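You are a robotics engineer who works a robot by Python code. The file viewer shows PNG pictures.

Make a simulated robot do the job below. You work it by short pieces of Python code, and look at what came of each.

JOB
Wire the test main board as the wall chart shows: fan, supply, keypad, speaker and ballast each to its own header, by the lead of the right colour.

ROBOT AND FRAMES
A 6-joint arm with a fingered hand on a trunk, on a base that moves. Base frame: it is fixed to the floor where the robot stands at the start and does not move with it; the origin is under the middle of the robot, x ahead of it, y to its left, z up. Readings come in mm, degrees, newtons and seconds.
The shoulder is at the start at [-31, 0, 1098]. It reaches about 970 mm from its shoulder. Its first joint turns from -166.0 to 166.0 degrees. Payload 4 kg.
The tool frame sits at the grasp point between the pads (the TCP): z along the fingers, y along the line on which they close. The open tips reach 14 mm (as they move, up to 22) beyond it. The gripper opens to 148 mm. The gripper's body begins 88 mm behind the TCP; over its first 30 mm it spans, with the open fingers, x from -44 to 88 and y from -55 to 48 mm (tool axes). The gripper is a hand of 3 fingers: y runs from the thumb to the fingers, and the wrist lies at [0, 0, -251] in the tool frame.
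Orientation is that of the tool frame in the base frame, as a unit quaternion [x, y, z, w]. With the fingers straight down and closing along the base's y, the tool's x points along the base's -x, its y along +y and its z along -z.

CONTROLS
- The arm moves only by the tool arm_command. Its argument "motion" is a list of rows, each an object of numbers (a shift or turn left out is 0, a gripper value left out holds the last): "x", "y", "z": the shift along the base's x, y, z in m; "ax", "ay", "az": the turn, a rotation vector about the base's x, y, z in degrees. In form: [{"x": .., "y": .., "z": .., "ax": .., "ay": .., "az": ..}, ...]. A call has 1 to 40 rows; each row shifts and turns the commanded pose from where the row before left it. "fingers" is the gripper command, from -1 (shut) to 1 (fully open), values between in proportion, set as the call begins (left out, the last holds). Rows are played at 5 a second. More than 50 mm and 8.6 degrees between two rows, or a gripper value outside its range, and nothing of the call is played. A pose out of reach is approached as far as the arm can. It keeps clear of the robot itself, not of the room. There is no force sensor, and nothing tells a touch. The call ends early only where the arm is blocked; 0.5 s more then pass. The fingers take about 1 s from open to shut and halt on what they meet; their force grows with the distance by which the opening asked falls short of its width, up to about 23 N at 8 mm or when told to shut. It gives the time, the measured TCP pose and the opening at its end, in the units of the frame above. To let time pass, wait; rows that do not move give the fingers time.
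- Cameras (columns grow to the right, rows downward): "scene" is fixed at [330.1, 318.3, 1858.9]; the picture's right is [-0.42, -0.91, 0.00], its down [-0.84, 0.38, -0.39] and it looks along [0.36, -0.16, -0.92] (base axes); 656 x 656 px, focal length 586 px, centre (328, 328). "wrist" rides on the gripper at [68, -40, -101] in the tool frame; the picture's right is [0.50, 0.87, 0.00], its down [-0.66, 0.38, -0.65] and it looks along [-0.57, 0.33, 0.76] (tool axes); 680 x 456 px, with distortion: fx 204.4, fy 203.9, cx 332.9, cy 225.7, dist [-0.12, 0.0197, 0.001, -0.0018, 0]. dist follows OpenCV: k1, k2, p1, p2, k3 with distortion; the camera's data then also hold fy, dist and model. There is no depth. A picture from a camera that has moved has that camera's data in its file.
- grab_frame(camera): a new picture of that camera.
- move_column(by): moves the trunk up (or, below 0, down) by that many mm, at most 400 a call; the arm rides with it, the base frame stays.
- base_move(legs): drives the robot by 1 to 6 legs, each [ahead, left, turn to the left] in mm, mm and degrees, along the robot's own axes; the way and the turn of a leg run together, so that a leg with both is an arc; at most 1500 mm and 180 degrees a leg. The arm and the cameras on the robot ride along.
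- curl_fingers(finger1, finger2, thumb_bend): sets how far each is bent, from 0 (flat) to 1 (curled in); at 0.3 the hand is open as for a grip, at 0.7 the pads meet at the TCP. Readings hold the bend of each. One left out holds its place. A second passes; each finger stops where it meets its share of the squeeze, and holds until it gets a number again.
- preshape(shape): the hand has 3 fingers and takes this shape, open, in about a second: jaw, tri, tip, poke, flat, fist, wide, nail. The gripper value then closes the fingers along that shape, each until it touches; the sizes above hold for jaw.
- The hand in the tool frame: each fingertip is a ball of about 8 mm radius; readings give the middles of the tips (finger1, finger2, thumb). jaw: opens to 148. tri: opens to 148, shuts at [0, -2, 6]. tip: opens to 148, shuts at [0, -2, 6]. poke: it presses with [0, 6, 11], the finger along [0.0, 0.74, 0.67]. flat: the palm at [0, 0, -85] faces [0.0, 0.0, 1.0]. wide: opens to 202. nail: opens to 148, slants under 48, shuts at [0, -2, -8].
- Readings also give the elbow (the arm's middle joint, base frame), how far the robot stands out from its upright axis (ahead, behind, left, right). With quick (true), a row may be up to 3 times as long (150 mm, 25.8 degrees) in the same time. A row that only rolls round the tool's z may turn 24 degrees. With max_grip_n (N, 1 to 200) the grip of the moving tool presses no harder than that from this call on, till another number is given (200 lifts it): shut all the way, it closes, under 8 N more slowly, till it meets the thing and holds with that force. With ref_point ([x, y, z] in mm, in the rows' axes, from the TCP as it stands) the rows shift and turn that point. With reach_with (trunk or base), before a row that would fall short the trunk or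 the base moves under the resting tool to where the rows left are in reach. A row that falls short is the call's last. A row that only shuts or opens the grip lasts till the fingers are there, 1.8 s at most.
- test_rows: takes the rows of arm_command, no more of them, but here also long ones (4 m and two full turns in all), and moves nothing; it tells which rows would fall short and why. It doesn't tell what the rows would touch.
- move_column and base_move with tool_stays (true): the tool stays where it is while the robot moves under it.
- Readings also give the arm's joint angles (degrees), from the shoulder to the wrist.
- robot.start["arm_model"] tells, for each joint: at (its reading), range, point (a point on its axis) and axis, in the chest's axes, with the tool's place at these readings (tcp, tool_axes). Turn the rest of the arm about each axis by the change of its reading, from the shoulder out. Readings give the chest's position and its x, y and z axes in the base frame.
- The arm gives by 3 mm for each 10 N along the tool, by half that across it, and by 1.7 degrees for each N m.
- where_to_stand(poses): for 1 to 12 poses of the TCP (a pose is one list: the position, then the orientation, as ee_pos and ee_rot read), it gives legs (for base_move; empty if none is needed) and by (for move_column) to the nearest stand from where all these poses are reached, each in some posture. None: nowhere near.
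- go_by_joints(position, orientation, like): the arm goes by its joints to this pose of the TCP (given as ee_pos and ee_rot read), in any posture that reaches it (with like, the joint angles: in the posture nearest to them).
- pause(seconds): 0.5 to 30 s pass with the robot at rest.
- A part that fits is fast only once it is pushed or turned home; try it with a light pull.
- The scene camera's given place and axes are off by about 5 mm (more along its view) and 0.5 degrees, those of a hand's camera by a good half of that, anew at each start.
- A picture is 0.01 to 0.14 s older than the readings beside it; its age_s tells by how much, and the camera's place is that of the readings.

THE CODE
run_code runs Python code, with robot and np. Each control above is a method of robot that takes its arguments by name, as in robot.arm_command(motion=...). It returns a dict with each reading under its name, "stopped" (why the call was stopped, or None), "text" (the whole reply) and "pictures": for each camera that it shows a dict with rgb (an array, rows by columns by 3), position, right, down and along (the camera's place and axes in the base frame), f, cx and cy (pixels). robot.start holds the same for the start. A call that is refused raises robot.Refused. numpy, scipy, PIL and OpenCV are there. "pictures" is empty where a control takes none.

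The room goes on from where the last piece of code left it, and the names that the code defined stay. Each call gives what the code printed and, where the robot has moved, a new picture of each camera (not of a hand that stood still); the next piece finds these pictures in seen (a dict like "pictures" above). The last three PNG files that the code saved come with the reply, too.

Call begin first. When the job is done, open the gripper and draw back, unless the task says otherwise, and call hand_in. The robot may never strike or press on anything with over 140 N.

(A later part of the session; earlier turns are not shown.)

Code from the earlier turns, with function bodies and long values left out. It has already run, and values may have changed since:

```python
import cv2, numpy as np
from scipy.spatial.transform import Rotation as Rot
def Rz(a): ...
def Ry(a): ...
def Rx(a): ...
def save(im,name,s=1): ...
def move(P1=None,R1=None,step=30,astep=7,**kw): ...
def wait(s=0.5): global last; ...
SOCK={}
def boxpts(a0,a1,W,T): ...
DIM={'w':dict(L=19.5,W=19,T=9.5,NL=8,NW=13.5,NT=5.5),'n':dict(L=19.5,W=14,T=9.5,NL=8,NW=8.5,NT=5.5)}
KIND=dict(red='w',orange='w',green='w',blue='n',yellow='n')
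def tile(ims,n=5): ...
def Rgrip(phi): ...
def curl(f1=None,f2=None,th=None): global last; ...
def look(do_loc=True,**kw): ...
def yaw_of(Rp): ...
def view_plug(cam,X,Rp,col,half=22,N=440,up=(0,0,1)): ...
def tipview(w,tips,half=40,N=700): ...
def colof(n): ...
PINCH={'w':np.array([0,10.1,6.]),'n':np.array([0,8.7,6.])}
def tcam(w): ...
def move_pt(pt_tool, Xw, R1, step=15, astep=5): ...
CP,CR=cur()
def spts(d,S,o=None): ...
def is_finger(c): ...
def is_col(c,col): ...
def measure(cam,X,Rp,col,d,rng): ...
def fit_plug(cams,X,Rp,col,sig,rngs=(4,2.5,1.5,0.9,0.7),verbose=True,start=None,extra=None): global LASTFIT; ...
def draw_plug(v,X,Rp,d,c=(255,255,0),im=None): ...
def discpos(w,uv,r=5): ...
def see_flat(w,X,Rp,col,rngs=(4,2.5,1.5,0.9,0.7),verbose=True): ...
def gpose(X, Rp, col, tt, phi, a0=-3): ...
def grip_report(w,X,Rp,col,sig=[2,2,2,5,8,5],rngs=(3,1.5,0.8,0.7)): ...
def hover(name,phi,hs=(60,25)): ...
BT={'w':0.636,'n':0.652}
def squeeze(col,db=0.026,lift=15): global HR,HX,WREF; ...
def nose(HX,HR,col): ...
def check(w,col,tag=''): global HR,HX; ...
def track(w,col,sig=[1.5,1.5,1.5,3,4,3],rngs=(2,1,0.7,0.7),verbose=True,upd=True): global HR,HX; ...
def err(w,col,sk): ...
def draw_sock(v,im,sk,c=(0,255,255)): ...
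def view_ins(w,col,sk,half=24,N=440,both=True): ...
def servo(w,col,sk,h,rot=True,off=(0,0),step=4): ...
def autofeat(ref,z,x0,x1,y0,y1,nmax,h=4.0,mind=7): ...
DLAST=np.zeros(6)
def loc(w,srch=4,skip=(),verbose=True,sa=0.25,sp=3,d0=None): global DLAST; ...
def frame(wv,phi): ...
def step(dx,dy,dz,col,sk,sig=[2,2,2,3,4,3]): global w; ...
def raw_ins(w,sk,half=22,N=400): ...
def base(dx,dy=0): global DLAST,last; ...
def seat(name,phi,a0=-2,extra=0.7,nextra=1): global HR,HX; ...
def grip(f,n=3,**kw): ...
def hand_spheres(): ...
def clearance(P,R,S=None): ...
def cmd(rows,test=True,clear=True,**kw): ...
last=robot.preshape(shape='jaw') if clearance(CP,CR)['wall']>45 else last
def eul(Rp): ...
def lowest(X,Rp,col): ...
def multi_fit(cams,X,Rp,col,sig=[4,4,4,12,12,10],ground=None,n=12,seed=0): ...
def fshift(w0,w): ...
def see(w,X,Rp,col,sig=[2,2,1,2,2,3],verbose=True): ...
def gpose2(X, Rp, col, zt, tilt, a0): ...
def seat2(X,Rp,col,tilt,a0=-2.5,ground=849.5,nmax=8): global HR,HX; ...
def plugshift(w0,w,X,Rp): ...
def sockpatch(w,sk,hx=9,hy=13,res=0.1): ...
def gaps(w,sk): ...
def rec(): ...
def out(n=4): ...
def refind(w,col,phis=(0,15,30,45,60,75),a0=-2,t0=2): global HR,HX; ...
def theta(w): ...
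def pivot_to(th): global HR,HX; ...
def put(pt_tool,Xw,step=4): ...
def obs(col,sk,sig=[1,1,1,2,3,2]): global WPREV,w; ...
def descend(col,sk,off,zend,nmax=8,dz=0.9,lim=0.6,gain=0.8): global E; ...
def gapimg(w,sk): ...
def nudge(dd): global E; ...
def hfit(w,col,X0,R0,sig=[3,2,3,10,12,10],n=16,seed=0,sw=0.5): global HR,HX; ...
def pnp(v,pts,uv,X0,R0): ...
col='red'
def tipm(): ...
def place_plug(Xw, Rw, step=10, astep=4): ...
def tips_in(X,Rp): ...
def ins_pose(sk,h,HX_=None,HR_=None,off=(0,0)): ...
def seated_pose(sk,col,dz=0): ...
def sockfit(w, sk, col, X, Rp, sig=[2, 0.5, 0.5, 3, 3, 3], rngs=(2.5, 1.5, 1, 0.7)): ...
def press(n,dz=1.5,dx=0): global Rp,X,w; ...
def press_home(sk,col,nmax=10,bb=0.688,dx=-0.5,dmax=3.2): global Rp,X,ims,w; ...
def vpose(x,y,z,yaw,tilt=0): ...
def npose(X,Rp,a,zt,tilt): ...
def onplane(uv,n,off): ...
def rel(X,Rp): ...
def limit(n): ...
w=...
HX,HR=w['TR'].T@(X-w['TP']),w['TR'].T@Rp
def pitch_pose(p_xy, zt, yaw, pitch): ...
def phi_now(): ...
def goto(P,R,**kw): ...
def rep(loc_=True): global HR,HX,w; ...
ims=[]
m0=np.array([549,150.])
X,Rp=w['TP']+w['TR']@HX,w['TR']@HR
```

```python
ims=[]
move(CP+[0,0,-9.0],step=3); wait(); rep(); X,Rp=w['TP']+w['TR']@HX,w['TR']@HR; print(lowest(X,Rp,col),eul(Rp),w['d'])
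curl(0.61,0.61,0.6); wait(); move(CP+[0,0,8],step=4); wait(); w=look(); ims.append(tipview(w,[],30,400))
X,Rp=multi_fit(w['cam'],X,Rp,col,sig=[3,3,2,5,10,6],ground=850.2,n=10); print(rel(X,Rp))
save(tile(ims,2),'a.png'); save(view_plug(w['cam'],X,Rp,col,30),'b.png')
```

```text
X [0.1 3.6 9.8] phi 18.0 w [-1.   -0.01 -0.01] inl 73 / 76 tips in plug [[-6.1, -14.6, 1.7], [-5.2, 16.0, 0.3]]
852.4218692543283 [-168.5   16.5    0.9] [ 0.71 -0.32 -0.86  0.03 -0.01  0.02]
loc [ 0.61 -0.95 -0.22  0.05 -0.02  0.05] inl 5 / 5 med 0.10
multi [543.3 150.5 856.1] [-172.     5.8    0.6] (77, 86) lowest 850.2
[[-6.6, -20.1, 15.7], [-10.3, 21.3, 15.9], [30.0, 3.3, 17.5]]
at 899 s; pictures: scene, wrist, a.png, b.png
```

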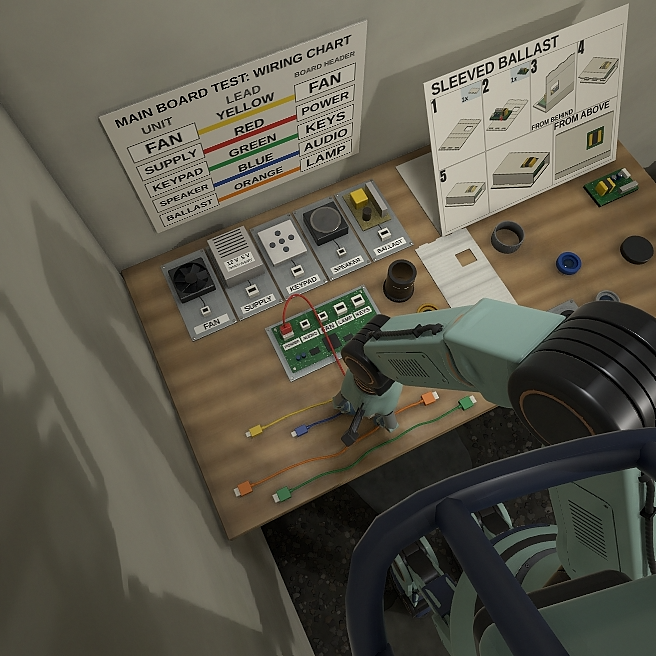

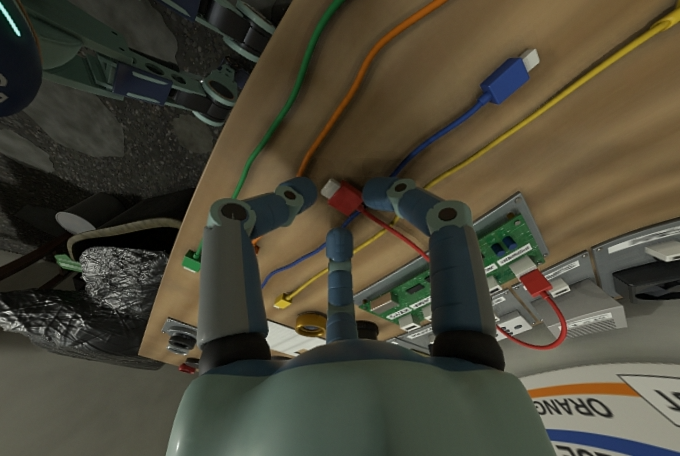

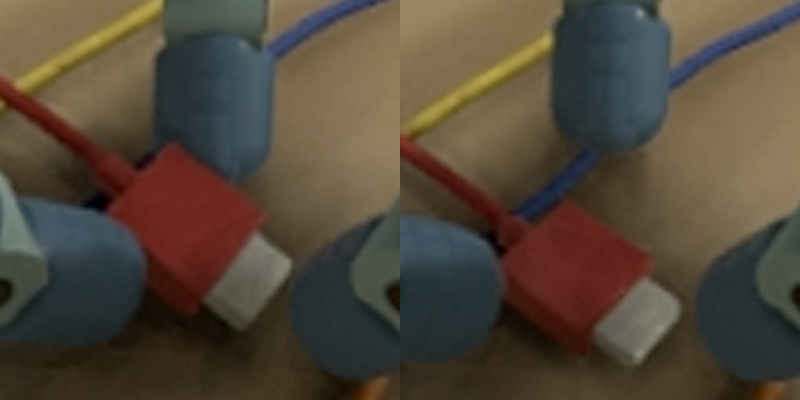

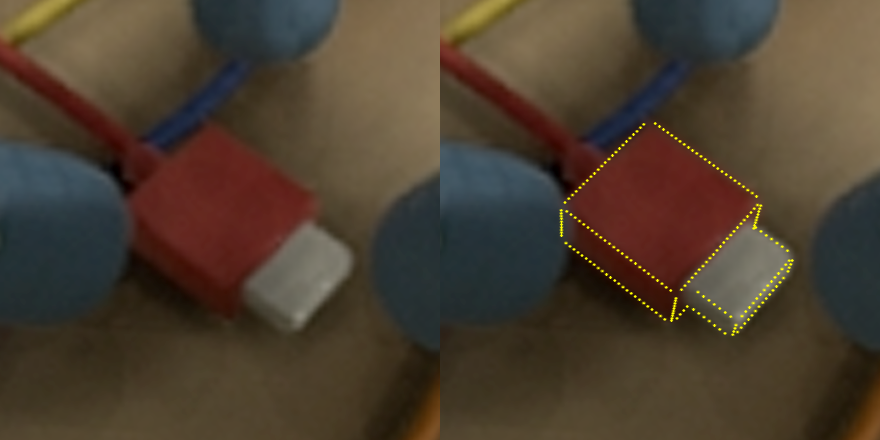

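```python
def thumb_pick(col,hs=(16,12.5,10.8,9.3),a0=-3.5,lim=8,tilt=8):
    global X,Rp,w,HX,HR,ims
    k=KIND[col]; b=BT[k]; bt=0.677+(PINCH['w'][1]-PINCH[k][1])*(-0.0053)+(a0+4)*0.0053
    curl(b-0.014,b-0.014,bt); ims=[]; X0=X.copy(); Y0=Rz(yaw_of(Rp))
    for i,h in enumerate(hs):
        goto(*gpose2(X0,Y0,col,850.4+h,tilt,a0),step=5); wait(); w=look(verbose=False); ims.append(tipview(w,[],35,400))
        if i<2:
            X,Rp=see(w,X,Rp,col,sig=[2,2,1,3,4,3],verbose=False); X0=X.copy(); Y0=Rz(yaw_of(Rp))
        print(h,w['d'][:3].round(1),X.round(1),eul(Rp),rel(X0,Y0))
    X,Rp=multi_fit(w['cam'],np.r_[X0[:2],857.2],Y0@Ry(12),col,sig=[2,2,1.5,3,5,4],ground=850.2,n=8); print(rel(X,Rp))
    HX,HR=w['TR'].T@(X-w['TP']),w['TR'].T@Rp
    limit(lim); curl(b+0.035,b+0.035,bt); wait(); curl(th=0.6); wait(); rep(); print(last['bend'])
    move(CP+[0,0,10],step=4); wait(); rep()
    save(tile(ims,3),'a.png'); save(view_plug(tcam(w),HX,HR,col,30,440,(0,0,-1)),'b.png')
thumb_pick(col)
```

```text
16 [ 0.9 -1.6  1.1] [543.2 150.  856.3] [-172.5    5.6    2.1] [[-4.3, -20.2, 12.1], [-6.0, 20.2, 11.0], [18.1, -0.5, 15.0]]
off by [ 3.7 -2.4  1.4  0.1 -0.1 -0. ]
12.5 [ 1.  -1.7  1.2] [545.4 150.6 856.5] [-171.9    3.7    2.2] [[-2.1, -20.0, 7.1], [-2.9, 20.4, 6.0], [20.6, -0.8, 10.1]]
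10.8 [ 1.  -1.1  0.9] [545.4 150.6 856.5] [-171.9    3.7    2.2] [[-4.0, -20.9, 5.1], [-5.3, 19.5, 4.0], [18.5, -1.5, 8.0]]
9.3 [ 0.8 -0.6  0.9] [545.4 150.6 856.5] [-171.9    3.7    2.2] [[-3.9, -21.0, 3.9], [-5.3, 19.4, 2.8], [18.8, -0.3, 5.3]]
multi [545.  149.9 857.5] [-172.2   15.4   -0.7] (48, 72) lowest 850.0
[[-4.2, -21.6, 2.8], [-5.8, 18.8, 1.7], [18.4, -0.8, 4.3]]
X [-0.1  5.6  9. ] phi 17.5 w [-1.    0.03  0.07] inl 43 / 56 tips in plug [[-3.5, -14.4, 0.8], [-3.6, 17.2, 0.6]]
[0.65, 0.63, 0.61]
X [-2.2  6.7  9.8] phi 19.1 w [-0.97  0.04  0.22] inl 56 / 67 tips in plug [[-3.6, -13.0, -0.4], [-2.6, 17.1, 2.9]]
at 911 s; pictures: scene, wrist, a.png, b.png
```

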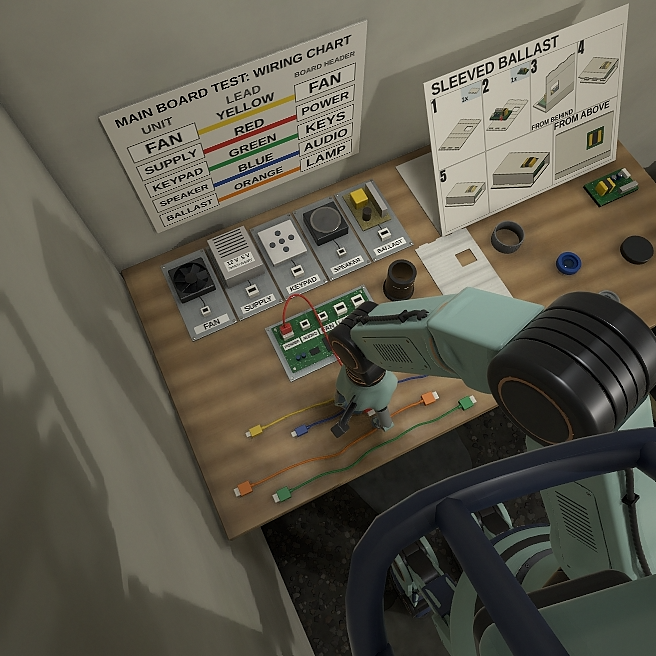

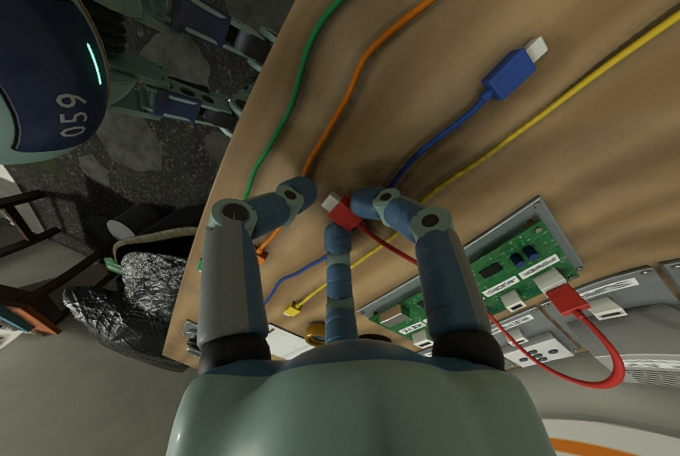

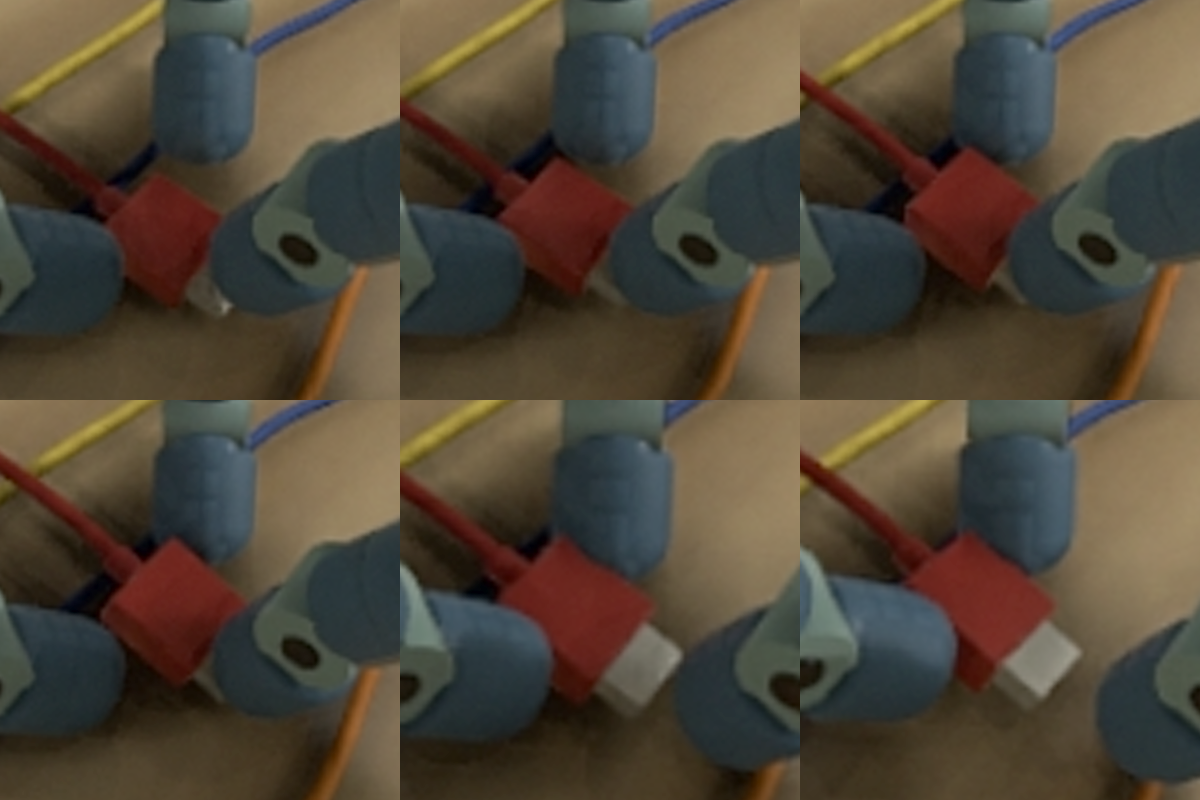

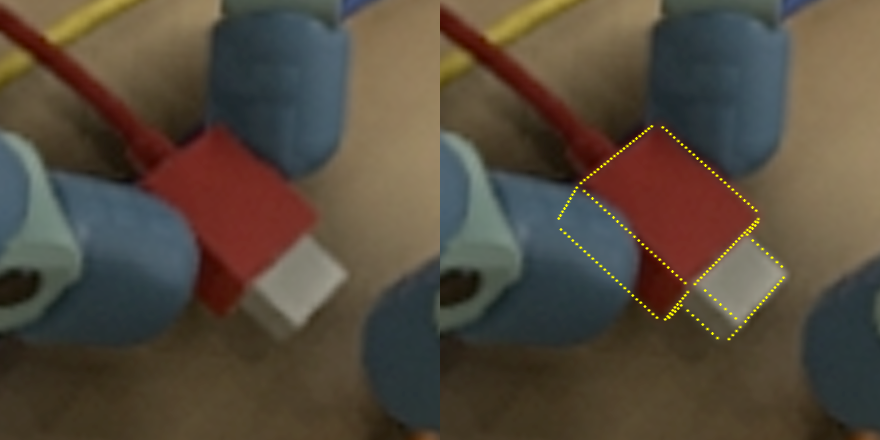

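```python
print(last['fingertips'],last['bend']); ims=[tipview(w,[],30,400)]
curl(0.665,0.665,0.6); wait(); print(last['fingertips'],last['bend']); rep()
save(tile(ims,2),'a.png'); save(view_plug(tcam(w),HX,HR,col,30,440,(0,0,-1)),'b.png')
```

```text
[[10.5, 9.8, 6.2], [-19.6, 8.8, 10.1], [-0.2, -27.0, 5.8]] [0.66, 0.61, 0.6]
[[14.7, 7.9, 7.6], [-18.1, 11.6, 9.4], [-0.2, -27.0, 5.8]] [0.66, 0.62, 0.6]
X [-0.7  7.5  9.5] phi 9.1 w [-0.99  0.1   0.13] inl 52 / 65 tips in plug [[-1.8, -15.4, -0.3], [-2.7, 17.5, 2.0]]
at 913 s; pictures: scene, wrist, a.png, b.png
```

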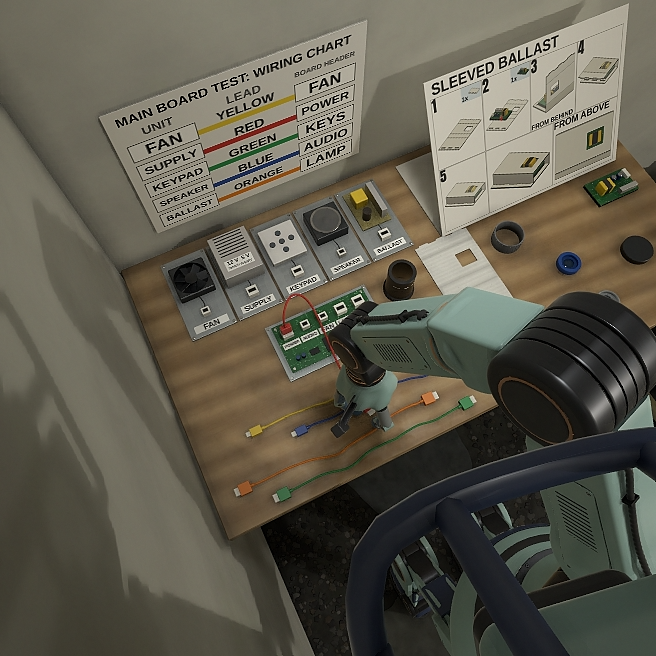

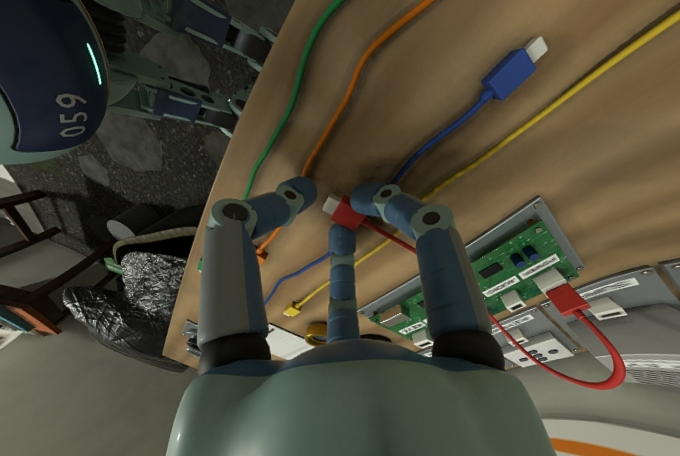

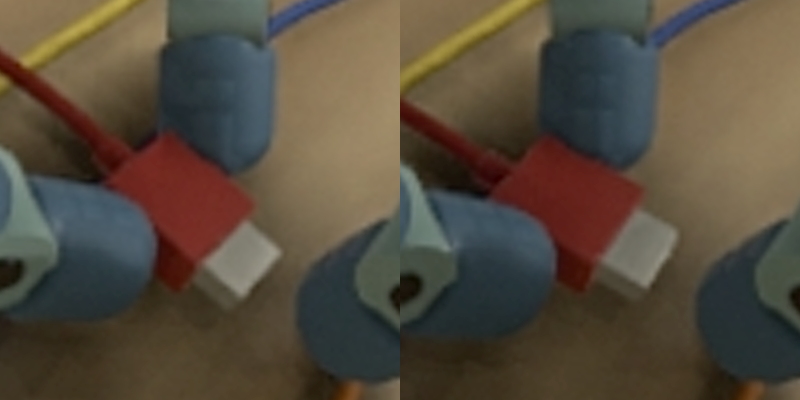

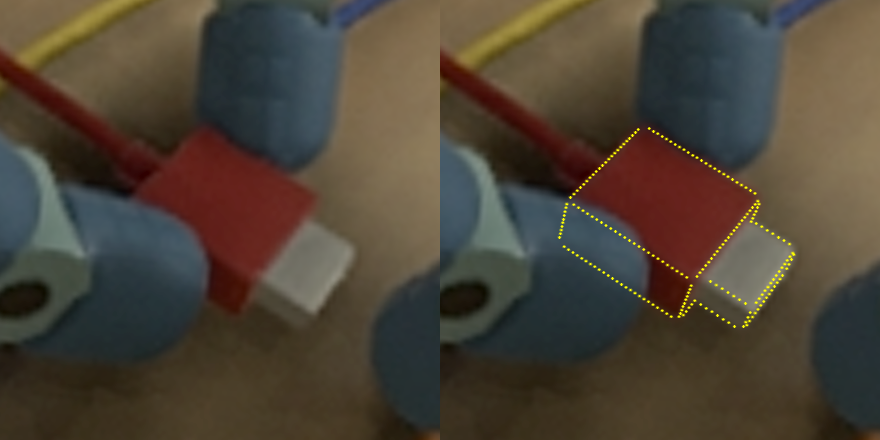

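```python
def setdown(col,extra=0.3):
    global X,Rp,w
    w=look(verbose=False); X,Rp=w['TP']+w['TR']@HX,w['TR']@HR
    dz=min(lowest(X,Rp,col)-850.4,(w['TP']+w['TR']@tipm())[2]-859.4)
    move(CP+[0,0,-dz+extra],step=3); wait(); X=X-[0,0,dz]; b=BT[KIND[col]]
    curl(b-0.03,b-0.03,0.6); wait(); move(CP+[0,0,10],step=4); wait(); w=look(verbose=False)
    X,Rp=multi_fit(w['cam'],np.r_[X[:2],856],Rz(yaw_of(Rp))@Ry(4),col,sig=[3,3,2,5,8,8],ground=850.3,n=10)
def thumb_pick(col,hs=(16,12.5,10.8,9.5),a0=-3.5,tilt=8,db=0.018):
    global X,Rp,w,HX,HR,ims
    k=KIND[col]; b=BT[k]; bt=0.675+(PINCH['w'][1]-PINCH[k][1])*(-0.0053)+(a0+4)*0.0053
    curl(b-0.014,b-0.014,bt); ims=[]; X0=X.copy(); Y0=Rz(yaw_of(Rp))
    for i,h in enumerate(hs):
        goto(*gpose2(X0,Y0,col,850.4+h,tilt,a0),step=5); wait(); w=look(verbose=False); ims.append(tipview(w,[],35,400))
        if i<2:
            X,Rp=see(w,X,Rp,col,sig=[2,2,1,3,4,3],verbose=False); X0=X.copy(); Y0=Rz(yaw_of(Rp))
        print(h,w['d'][:3].round(1),X.round(1),eul(Rp),rel(X0,Y0))
    X,Rp=multi_fit(w['cam'],np.r_[X0[:2],857.2],Y0@Ry(12),col,sig=[2,2,1.5,3,5,4],ground=850.2,n=8); print(rel(X,Rp))
    HX,HR=w['TR'].T@(X-w['TP']),w['TR'].T@Rp
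    curl(b+0.012,b+0.012,bt); wait(); print(last['bend']); move(CP+[0,0,2]); curl(th=0.6); wait(); rep()
    curl(b+db,b+db,0.6); move(CP+[0,0,10],step=4); wait(); rep(); print(last['bend'],last['fingertips'][:2])
    save(tile(ims,3),'a.png'); save(view_plug(tcam(w),HX,HR,col,30,440,(0,0,-1)),'b.png')
setdown(col); limit(200); thumb_pick(col)
```

```text
multi [546.4 150.4 855.8] [-171.8    2.1    0.6] (88, 95) lowest 850.6
16 [ 0.8 -1.3 -0. ] [548.3 150.8 856.2] [-173.     0.7    2.7] [[-3.2, -19.3, 11.3], [-4.7, 20.7, 11.0], [20.9, 1.1, 14.2]]
12.5 [ 0.2 -0.3 -0.1] [548.8 150.9 856. ] [-173.5    2.7   -0.6] [[-4.1, -21.1, 7.2], [-5.2, 18.9, 7.0], [20.2, -0.9, 10.1]]
10.8 [-0.1 -1.5 -0.1] [548.8 150.9 856. ] [-173.5    2.7   -0.6] [[-4.8, -18.9, 5.7], [-5.6, 21.1, 5.5], [19.7, 1.1, 8.6]]
9.5 [-0.8 -0.9 -0.1] [548.8 150.9 856. ] [-173.5    2.7   -0.6] [[-4.6, -20.7, 4.3], [-5.3, 19.3, 4.1], [21.0, -1.1, 7.0]]
multi [547.8 151.2 857.5] [-171.5   15.4    0.2] (54, 72) lowest 850.0
[[-6.2, -20.1, 2.7], [-5.5, 19.9, 2.5], [20.0, -1.3, 5.5]]
[0.65, 0.64, 0.66]
X [1.5 5.5 8.8] phi 11.8 w [-1.   -0.02  0.02] inl 57 / 62 tips in plug [[-4.6, -14.4, 2.5], [-5.3, 18.2, 3.0]]
X [ 0.9  4.6 10.1] phi 10.1 w [-1.   -0.03  0.04] inl 38 / 69 tips in plug [[-3.4, -14.1, 2.7], [-4.8, 14.7, 3.3]]
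[0.65, 0.65, 0.61] [[14.8, 7.8, 6.2], [-14.1, 8.3, 6.6]]
at 930 s; pictures: scene, wrist, a.png, b.png
```

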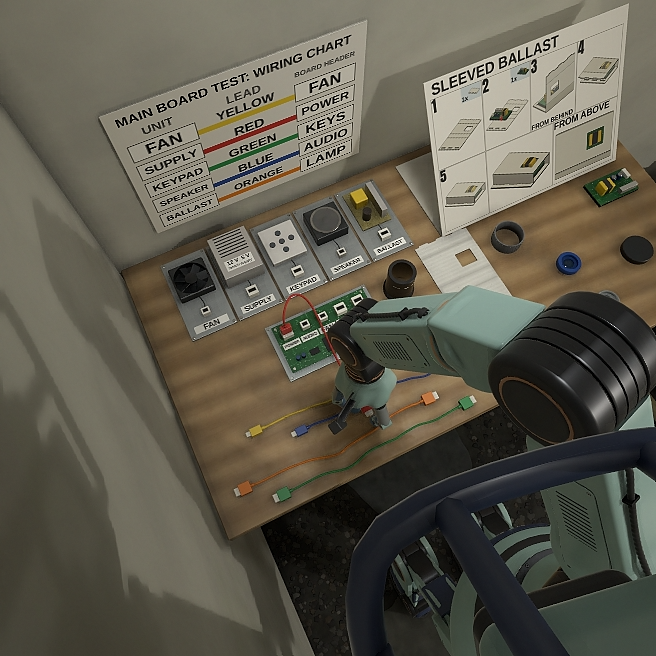

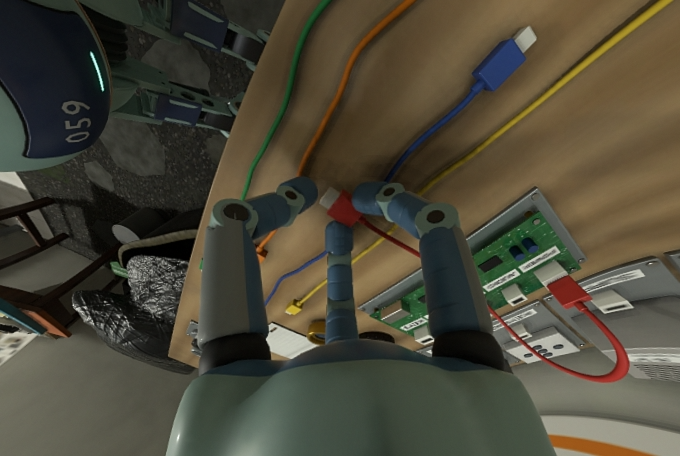

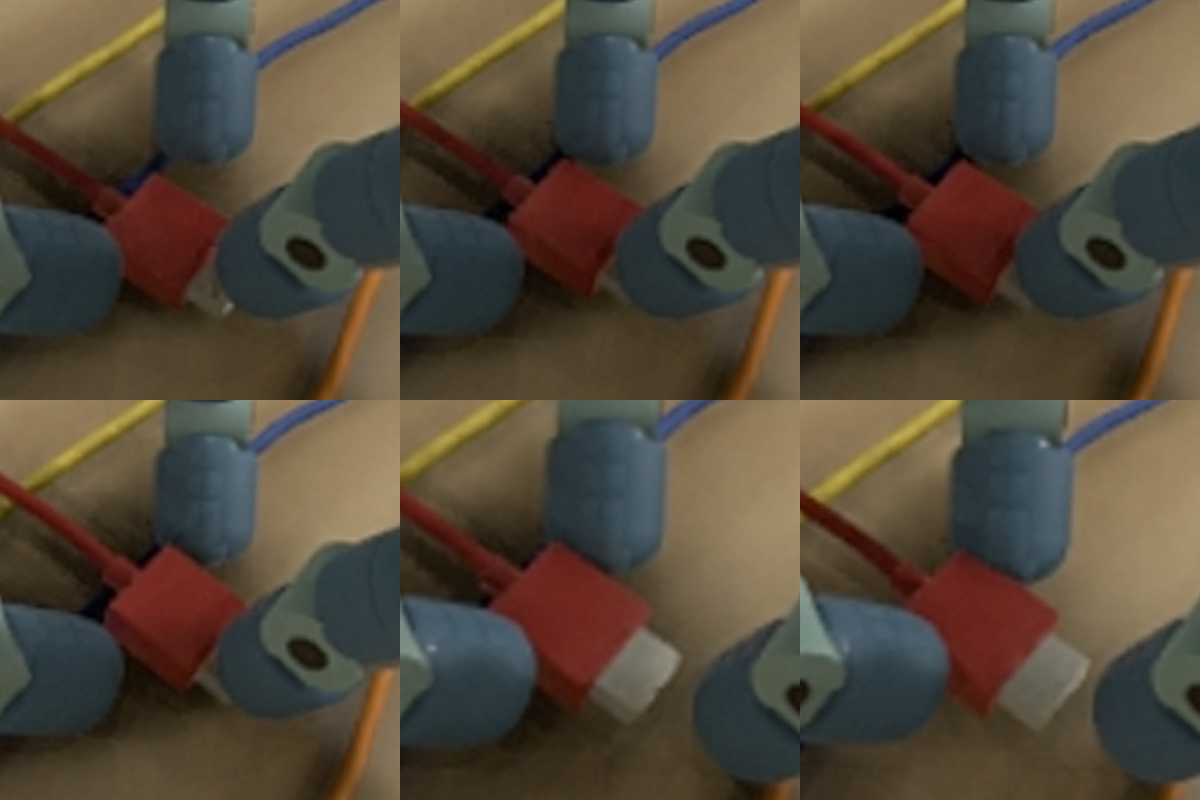

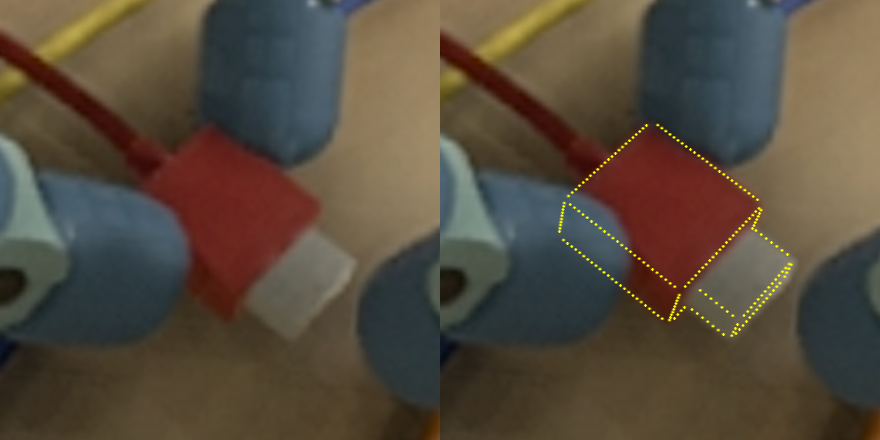

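```python
def hpose(p,yaw,tilt):
    R=Rz(yaw)@Rgrip(tilt).T; return np.array(p,float)-R@tipm(),R
def trk(verbose=True):
    global w
    w=look(verbose=False); X0,R0=HX.copy(),HR.copy(); track(w,col,sig=[1.5,1.5,1.5,3,8,3],rngs=(2.5,1.5,0.8,0.7),verbose=False)
    if LASTFIT['inl']<50: 
        m=tipm(); best=(LASTFIT['inl'],HX.copy(),HR.copy())
        for dphi in (-30,-15,15,30):
            Q=Rot.from_rotvec(R0[:,1]*dphi,degrees=True).as_matrix(); globals().update(HX=m+Q@(X0-m),HR=Q@R0)
            track(w,col,sig=[1.5,1.5,1.5,3,8,3],rngs=(2.5,1.5,0.8,0.7),verbose=False)
            if LASTFIT['inl']>best[0]: best=(LASTFIT['inl'],HX.copy(),HR.copy())
        globals().update(HX=best[1],HR=best[2])
    track(w,col,verbose=verbose); ims.append(tipview(w,[],30,400))
ims=[]
goto(*hpose([580,150,915],182,0),step=10,astep=4); wait(); trk()
goto(*hpose([650,150,945],182,0),step=10,astep=4); wait(); trk()
goto(*hpose([731,151,930],182,0),step=10,astep=4); wait(); trk()
save(tile(ims,3),'a.png'); save(w,'b.png',2)
```

```text
X [ 0.5  4.7 10.5] phi 9.0 w [-1.   -0.03  0.04] inl 59 / 76 tips [[-3.2, -14.6, 3.2], [-4.8, 14.3, 3.8]]
  X [ 0.4  4.8 10.2] phi 16.8 w [-1.    0.    0.02] inl 37 / 57 tips [[-3.9, -14.5, 2.7], [-4.4, 14.5, 2.8]]
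  X [ 0.7  4.7 10.7] phi 11.1 w [-1.    0.01  0.04] inl 44 / 70 tips [[-3.9, -14.3, 3.1], [-4.4, 14.6, 3.9]]
at 938 s; pictures: scene, wrist, a.png, b.png
```

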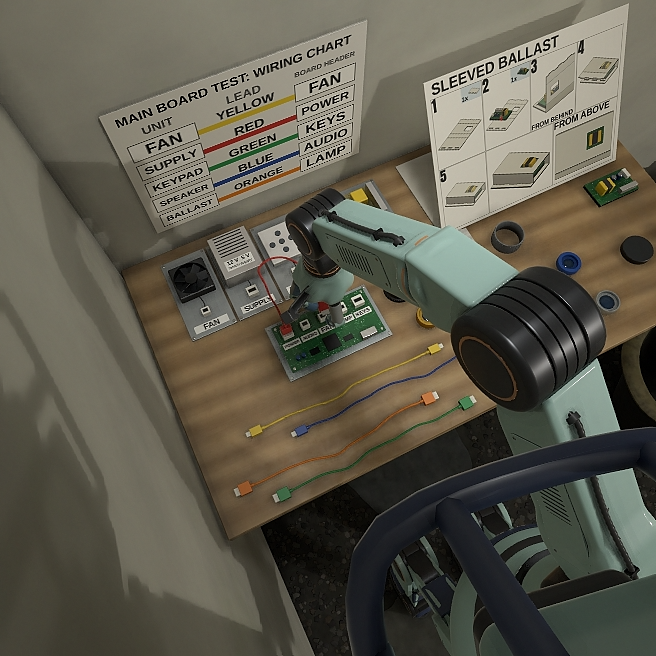

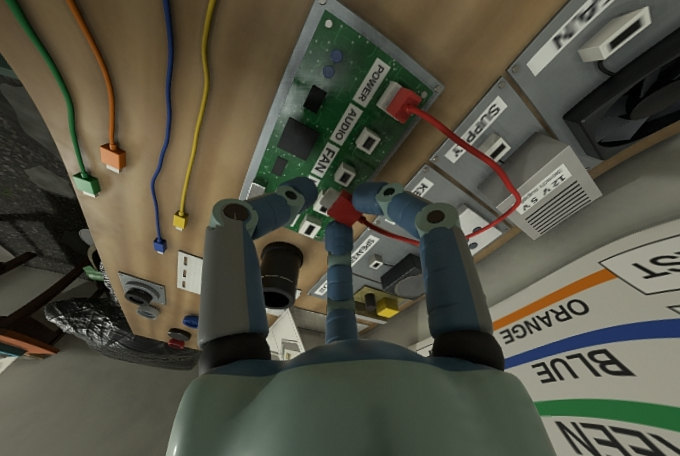

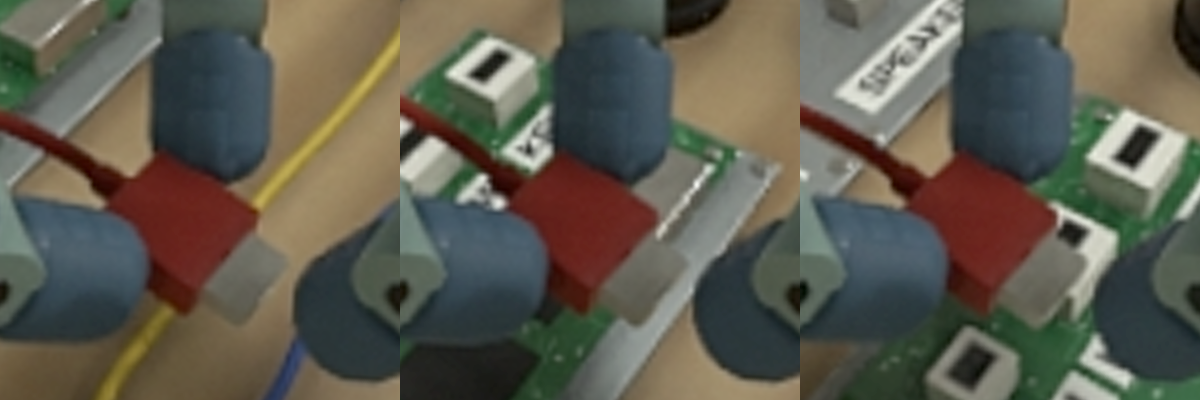

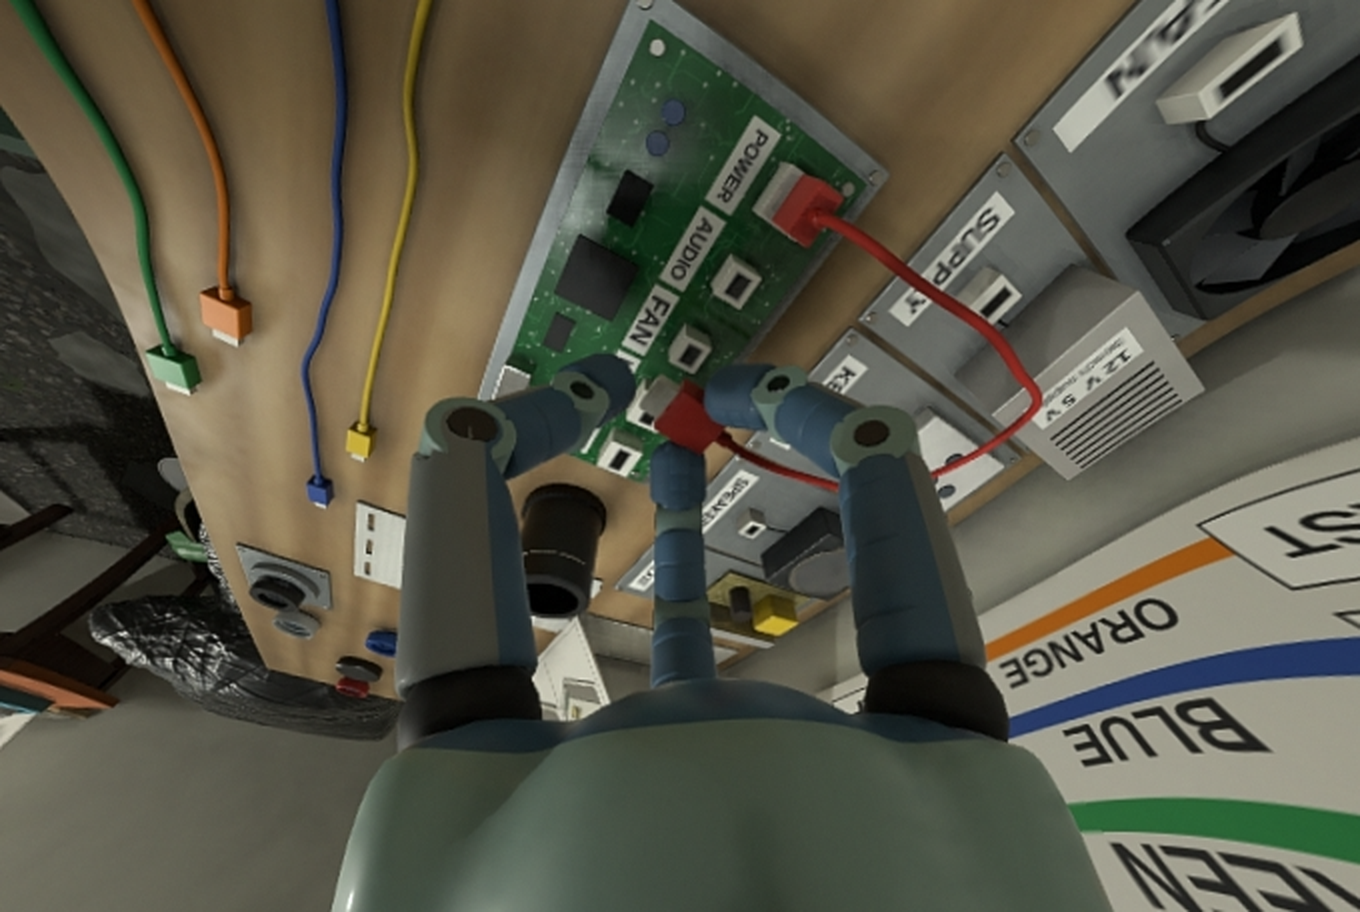

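```python
ims=[]; S=SOCK['FAN']
goto(*hpose(S+[0,0,25],182,11),step=8); wait(); trk()
goto(*hpose(S+[0,0,12],182,11),step=5); wait(); trk(); print(w['TP']+w['TR']@tipm()-S)
goto(*hpose(S+[0,0,7.3],182,11),step=3); wait(); trk(); print(w['TP']+w['TR']@tipm()-S,w['d'])
curl(0.638,0.638,0.6); wait(); trk(); print(last['fingertips'])
goto(*hpose(S+[0,0,4.5],182,11),step=2); wait(); trk(); print(w['TP']+w['TR']@tipm()-S,w['d'])
save(tile(ims,3),'a.png'); save(view_plug(tcam(w),HX,HR,col,30,440,(0,0,-1)),'b.png')
```

```text
X [ 0.5  4.6 10.5] phi 15.8 w [-1.    0.03  0.02] inl 45 / 58 tips [[-4.6, -14.2, 2.9], [-4.3, 14.7, 3.3]]
  X [0.2 5.  9.6] phi 22.5 w [-1.   -0.03  0.02] inl 58 / 72 tips [[-3.5, -14.7, 2.0], [-4.7, 14.2, 1.7]]
[ 1.28  0.04 11.37]
off by [ 3.2 -2.4  1.4  0.  -0.4 -0. ]
  X [0.6 4.2 9.8] phi 12.2 w [-1.   -0.04  0.02] inl 45 / 62 tips [[-3.6, -14.4, 2.6], [-4.5, 15.1, 3.4]]
[ 0.24 -0.    8.52] [ 2.69 -1.11  0.63  0.01 -0.39 -0.08]
  X [0.7 4.3 7.1] phi 10.9 w [-0.98 -0.11  0.14] inl 68 / 78 tips [[-3.2, -18.9, -2.6], [-8.6, 18.7, 2.1]]
[[19.2, 10.1, 6.4], [-19.1, 10.2, 6.1], [0.5, -25.9, 6.1]]
  X [1.1 7.5 3.4] phi 5.7 w [-0.96 -0.2   0.18] inl 73 / 84 tips [[1.7, -17.4, -6.1], [-8.7, 17.6, -0.3]]
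[0.01 0.74 4.58] [ 1.6  -1.24  0.31  0.01 -0.34 -0.09]
at 946 s; pictures: scene, wrist, a.png, b.png
```

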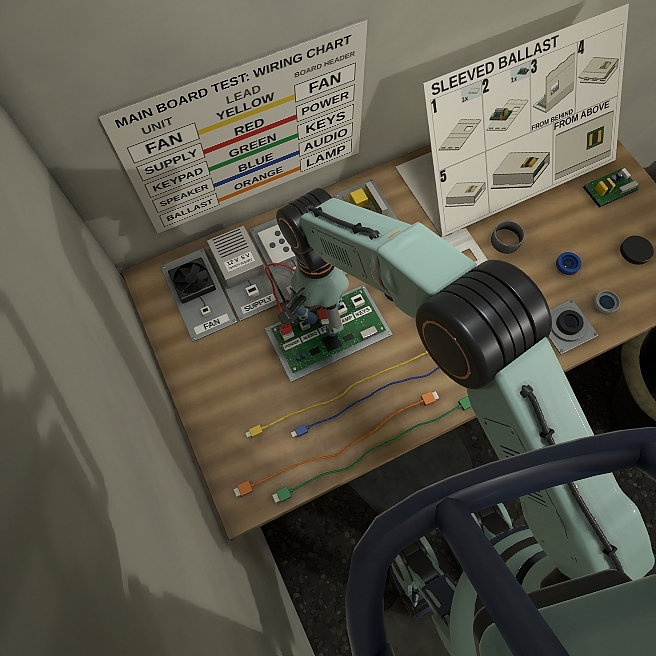

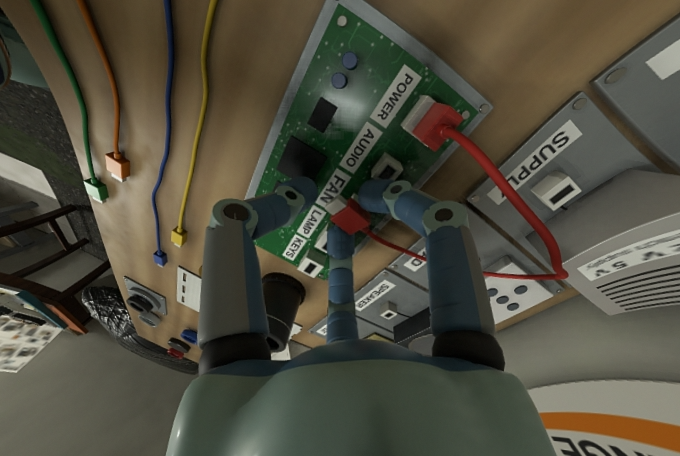

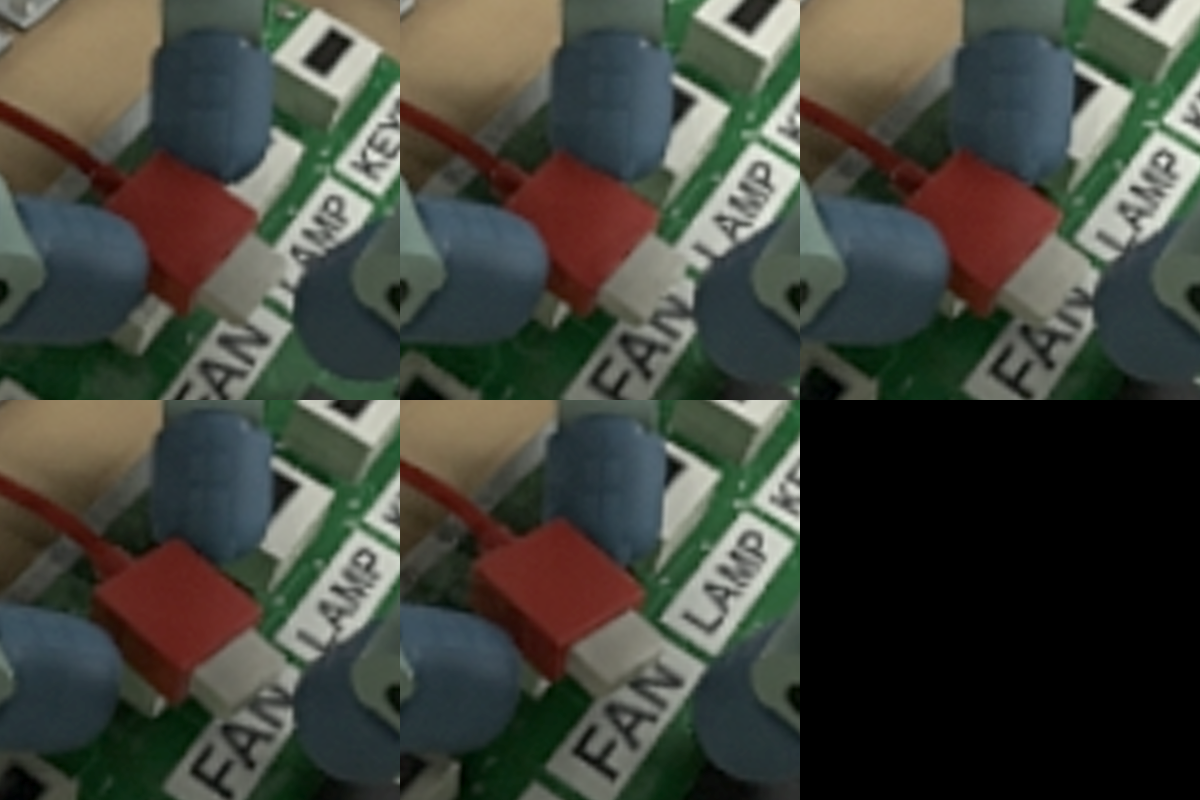

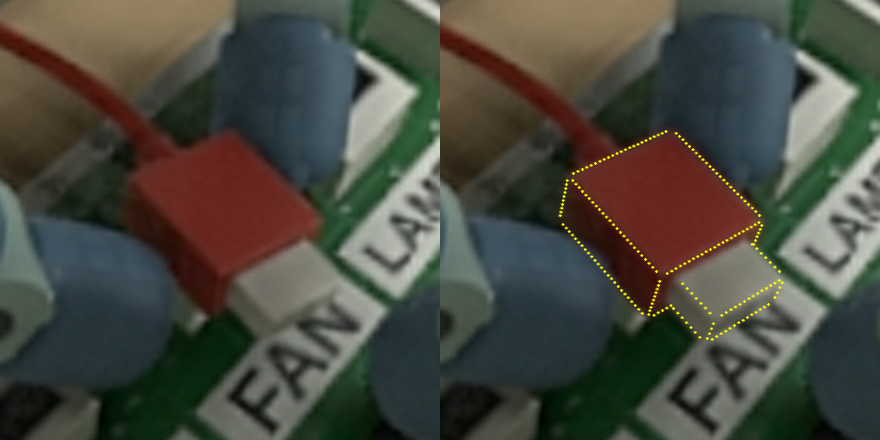

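```python
X,Rp=multi_fit(w['cam'],w['TP']+w['TR']@HX,w['TR']@HR,col,sig=[2,2,2,5,6,5],n=12)
print(X-S,eul(Rp),((w['TP']+np.array(last['fingertips'][:2])@w['TR'].T-X)@Rp).round(1))
d=DIM['w']; print((boxpts(-10,10,d['W'],d['T'])@Rp.T+X-S).round(1))
save(view_plug(w['cam'],X,Rp,col,25,500),'b.png')
```

```text
multi [726.4 151.8 883.9] [169.4  -4.9  -8.3] (73, 84) lowest 877.0
[-3.3   1.06  8.21] [169.4  -4.9  -8.3] [[  1.6 -17.3  -6.3]
 [ -8.8  17.7  -0.4]]
[[  8.1   9.1   4. ]
 [  8.6   7.6  13.5]
 [  4.4  -9.2   1.3]
 [  4.9 -10.7  10.7]
 [-11.5  12.8   5.7]
 [-11.   11.3  15.1]
 [-15.2  -5.5   3. ]
 [-14.7  -7.   12.4]]
at 946 s; pictures: b.png
```

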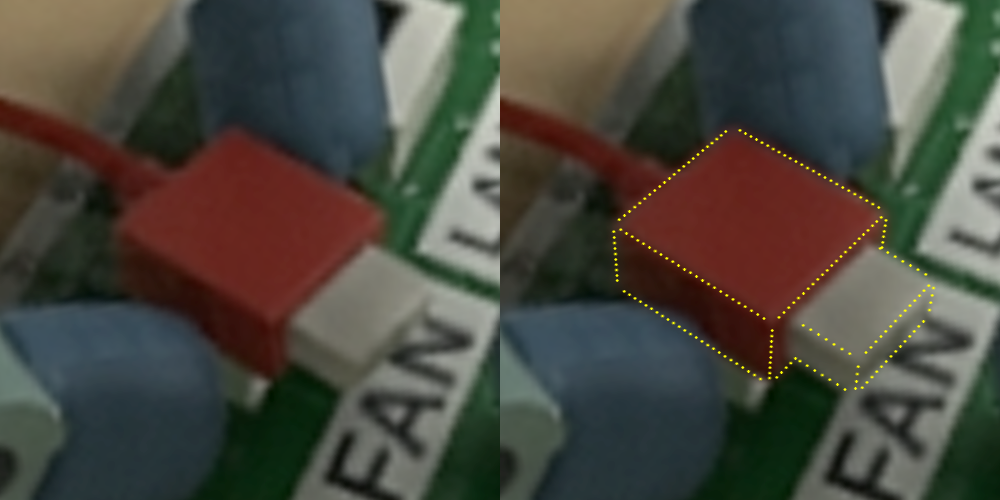

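```python
def ppose(X,Rp,col,phi,a0,t0):
    R=Rp@Rgrip(phi).T; return X+Rp@[a0,0,t0]-R@PINCH[KIND[col]],R
def tipsin(X,Rp): return ((w['TP']+np.array(last['fingertips'][:2])@w['TR'].T-X)@Rp).round(1).tolist()
X=X+0.8*(X-w['cam']['position'])/np.linalg.norm(X-w['cam']['position'])
P1,R1=ppose(X,Rp,col,20,-3,0); move_pt(PINCH['w'],P1+R1@PINCH['w']-DLAST[:3],R1,step=2,astep=2.5); wait(); w=look(); print(last['joint angles'])
X,Rp=multi_fit(w['cam'],X,Rp,col,sig=[2,2,2,6,6,6],n=10); print(X-S,tipsin(X,Rp))
save(view_plug(w['cam'],X,Rp,col,25,500),'b.png')
```

```text
loc [ 1.22 -1.23  1.06 -0.17  0.09 -0.21] inl 51 / 58 med 0.16
[-5.9, 48.8, 0.0, 63.4, 14.0, 80.9, 11.3]
multi [726.7 151.5 885.8] [165.7  -9.5 -15.3] (70, 84) lowest 877.1
[-3.    0.74 10.06] [[-1.4, -18.5, -4.5], [-5.6, 18.4, 1.9]]
at 949 s; pictures: scene, wrist, b.png
```

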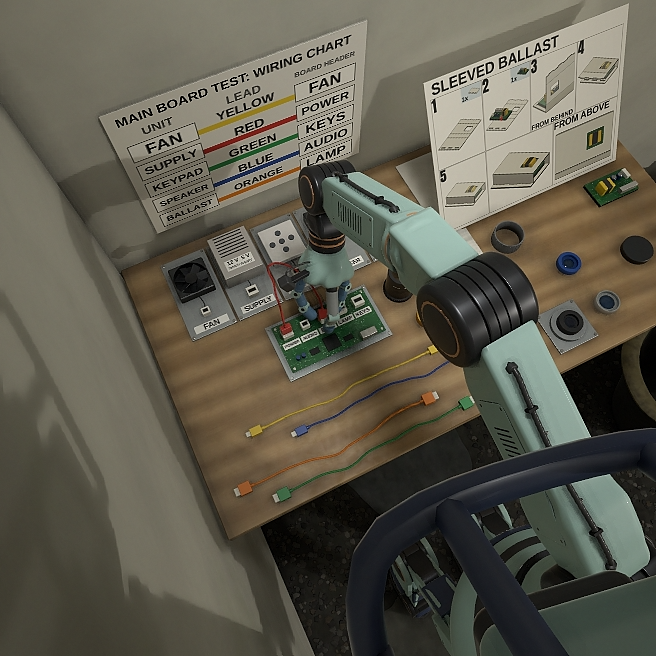

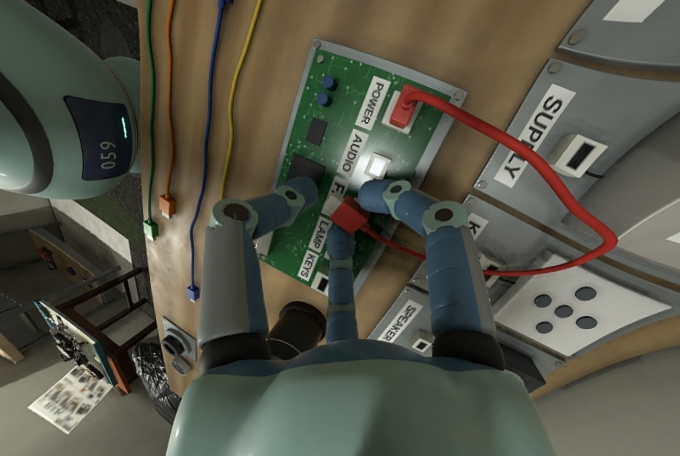

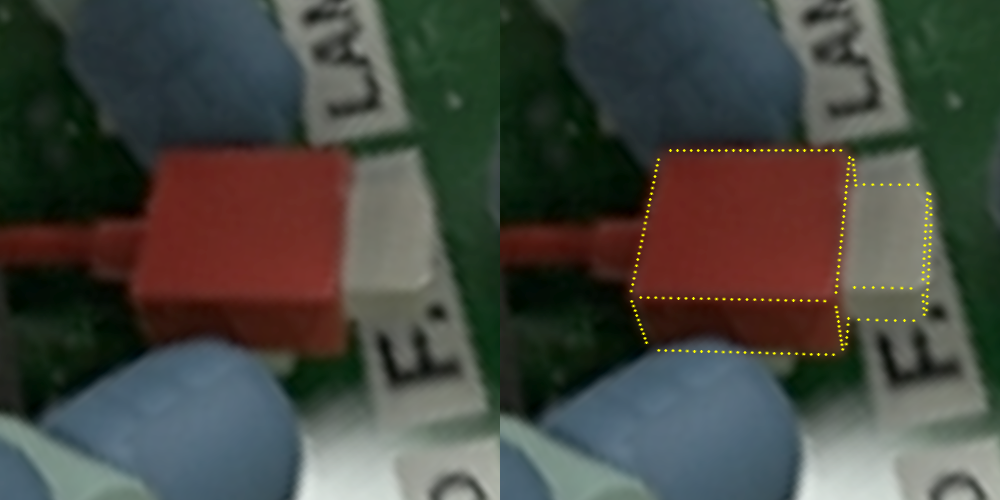

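```python
X=X+0.8*(X-w['cam']['position'])/np.linalg.norm(X-w['cam']['position'])
P1,R1=ppose(X,Rp@Rx(-3),col,22,-3.5,-0.3); move_pt(PINCH['w'],P1+R1@PINCH['w']-DLAST[:3],R1,step=2,astep=2.5); wait(); w=look(); print(last['joint angles'])
X,Rp=multi_fit(w['cam'],X,Rp,col,sig=[2,2,2,6,6,6],n=8); print(X-S,tipsin(X,Rp))
HX,HR=w['TR'].T@(X-w['TP']),w['TR'].T@Rp; ims=[tipview(w,[],30,400)]
tp=np.array(tipsin(X,Rp))
if abs(tp[0,2]-tp[1,2])<5.5 and np.abs(tp[:,2]).max()<4:
    curl(0.654,0.654,0.6); wait(); trk(); print(last['fingertips'])
save(tile(ims,2),'a.png'); save(view_plug(tcam(w),HX,HR,col,30,440,(0,0,-1)),'b.png')
```

```text
loc [ 2.3  -1.18  3.92 -0.13 -0.04 -0.05] inl 59 / 65 med 0.16
[-1.3, 51.9, 0.0, 60.4, 24.8, 86.0, 6.2]
multi [726.9 153.6 885.3] [160.  -11.9 -10.7] (78, 95) lowest 877.0
[-2.76  2.82  9.62] [[-2.3, -18.0, 4.7], [-6.0, 18.1, 1.2]]
at 952 s; pictures: scene, wrist, a.png, b.png
```

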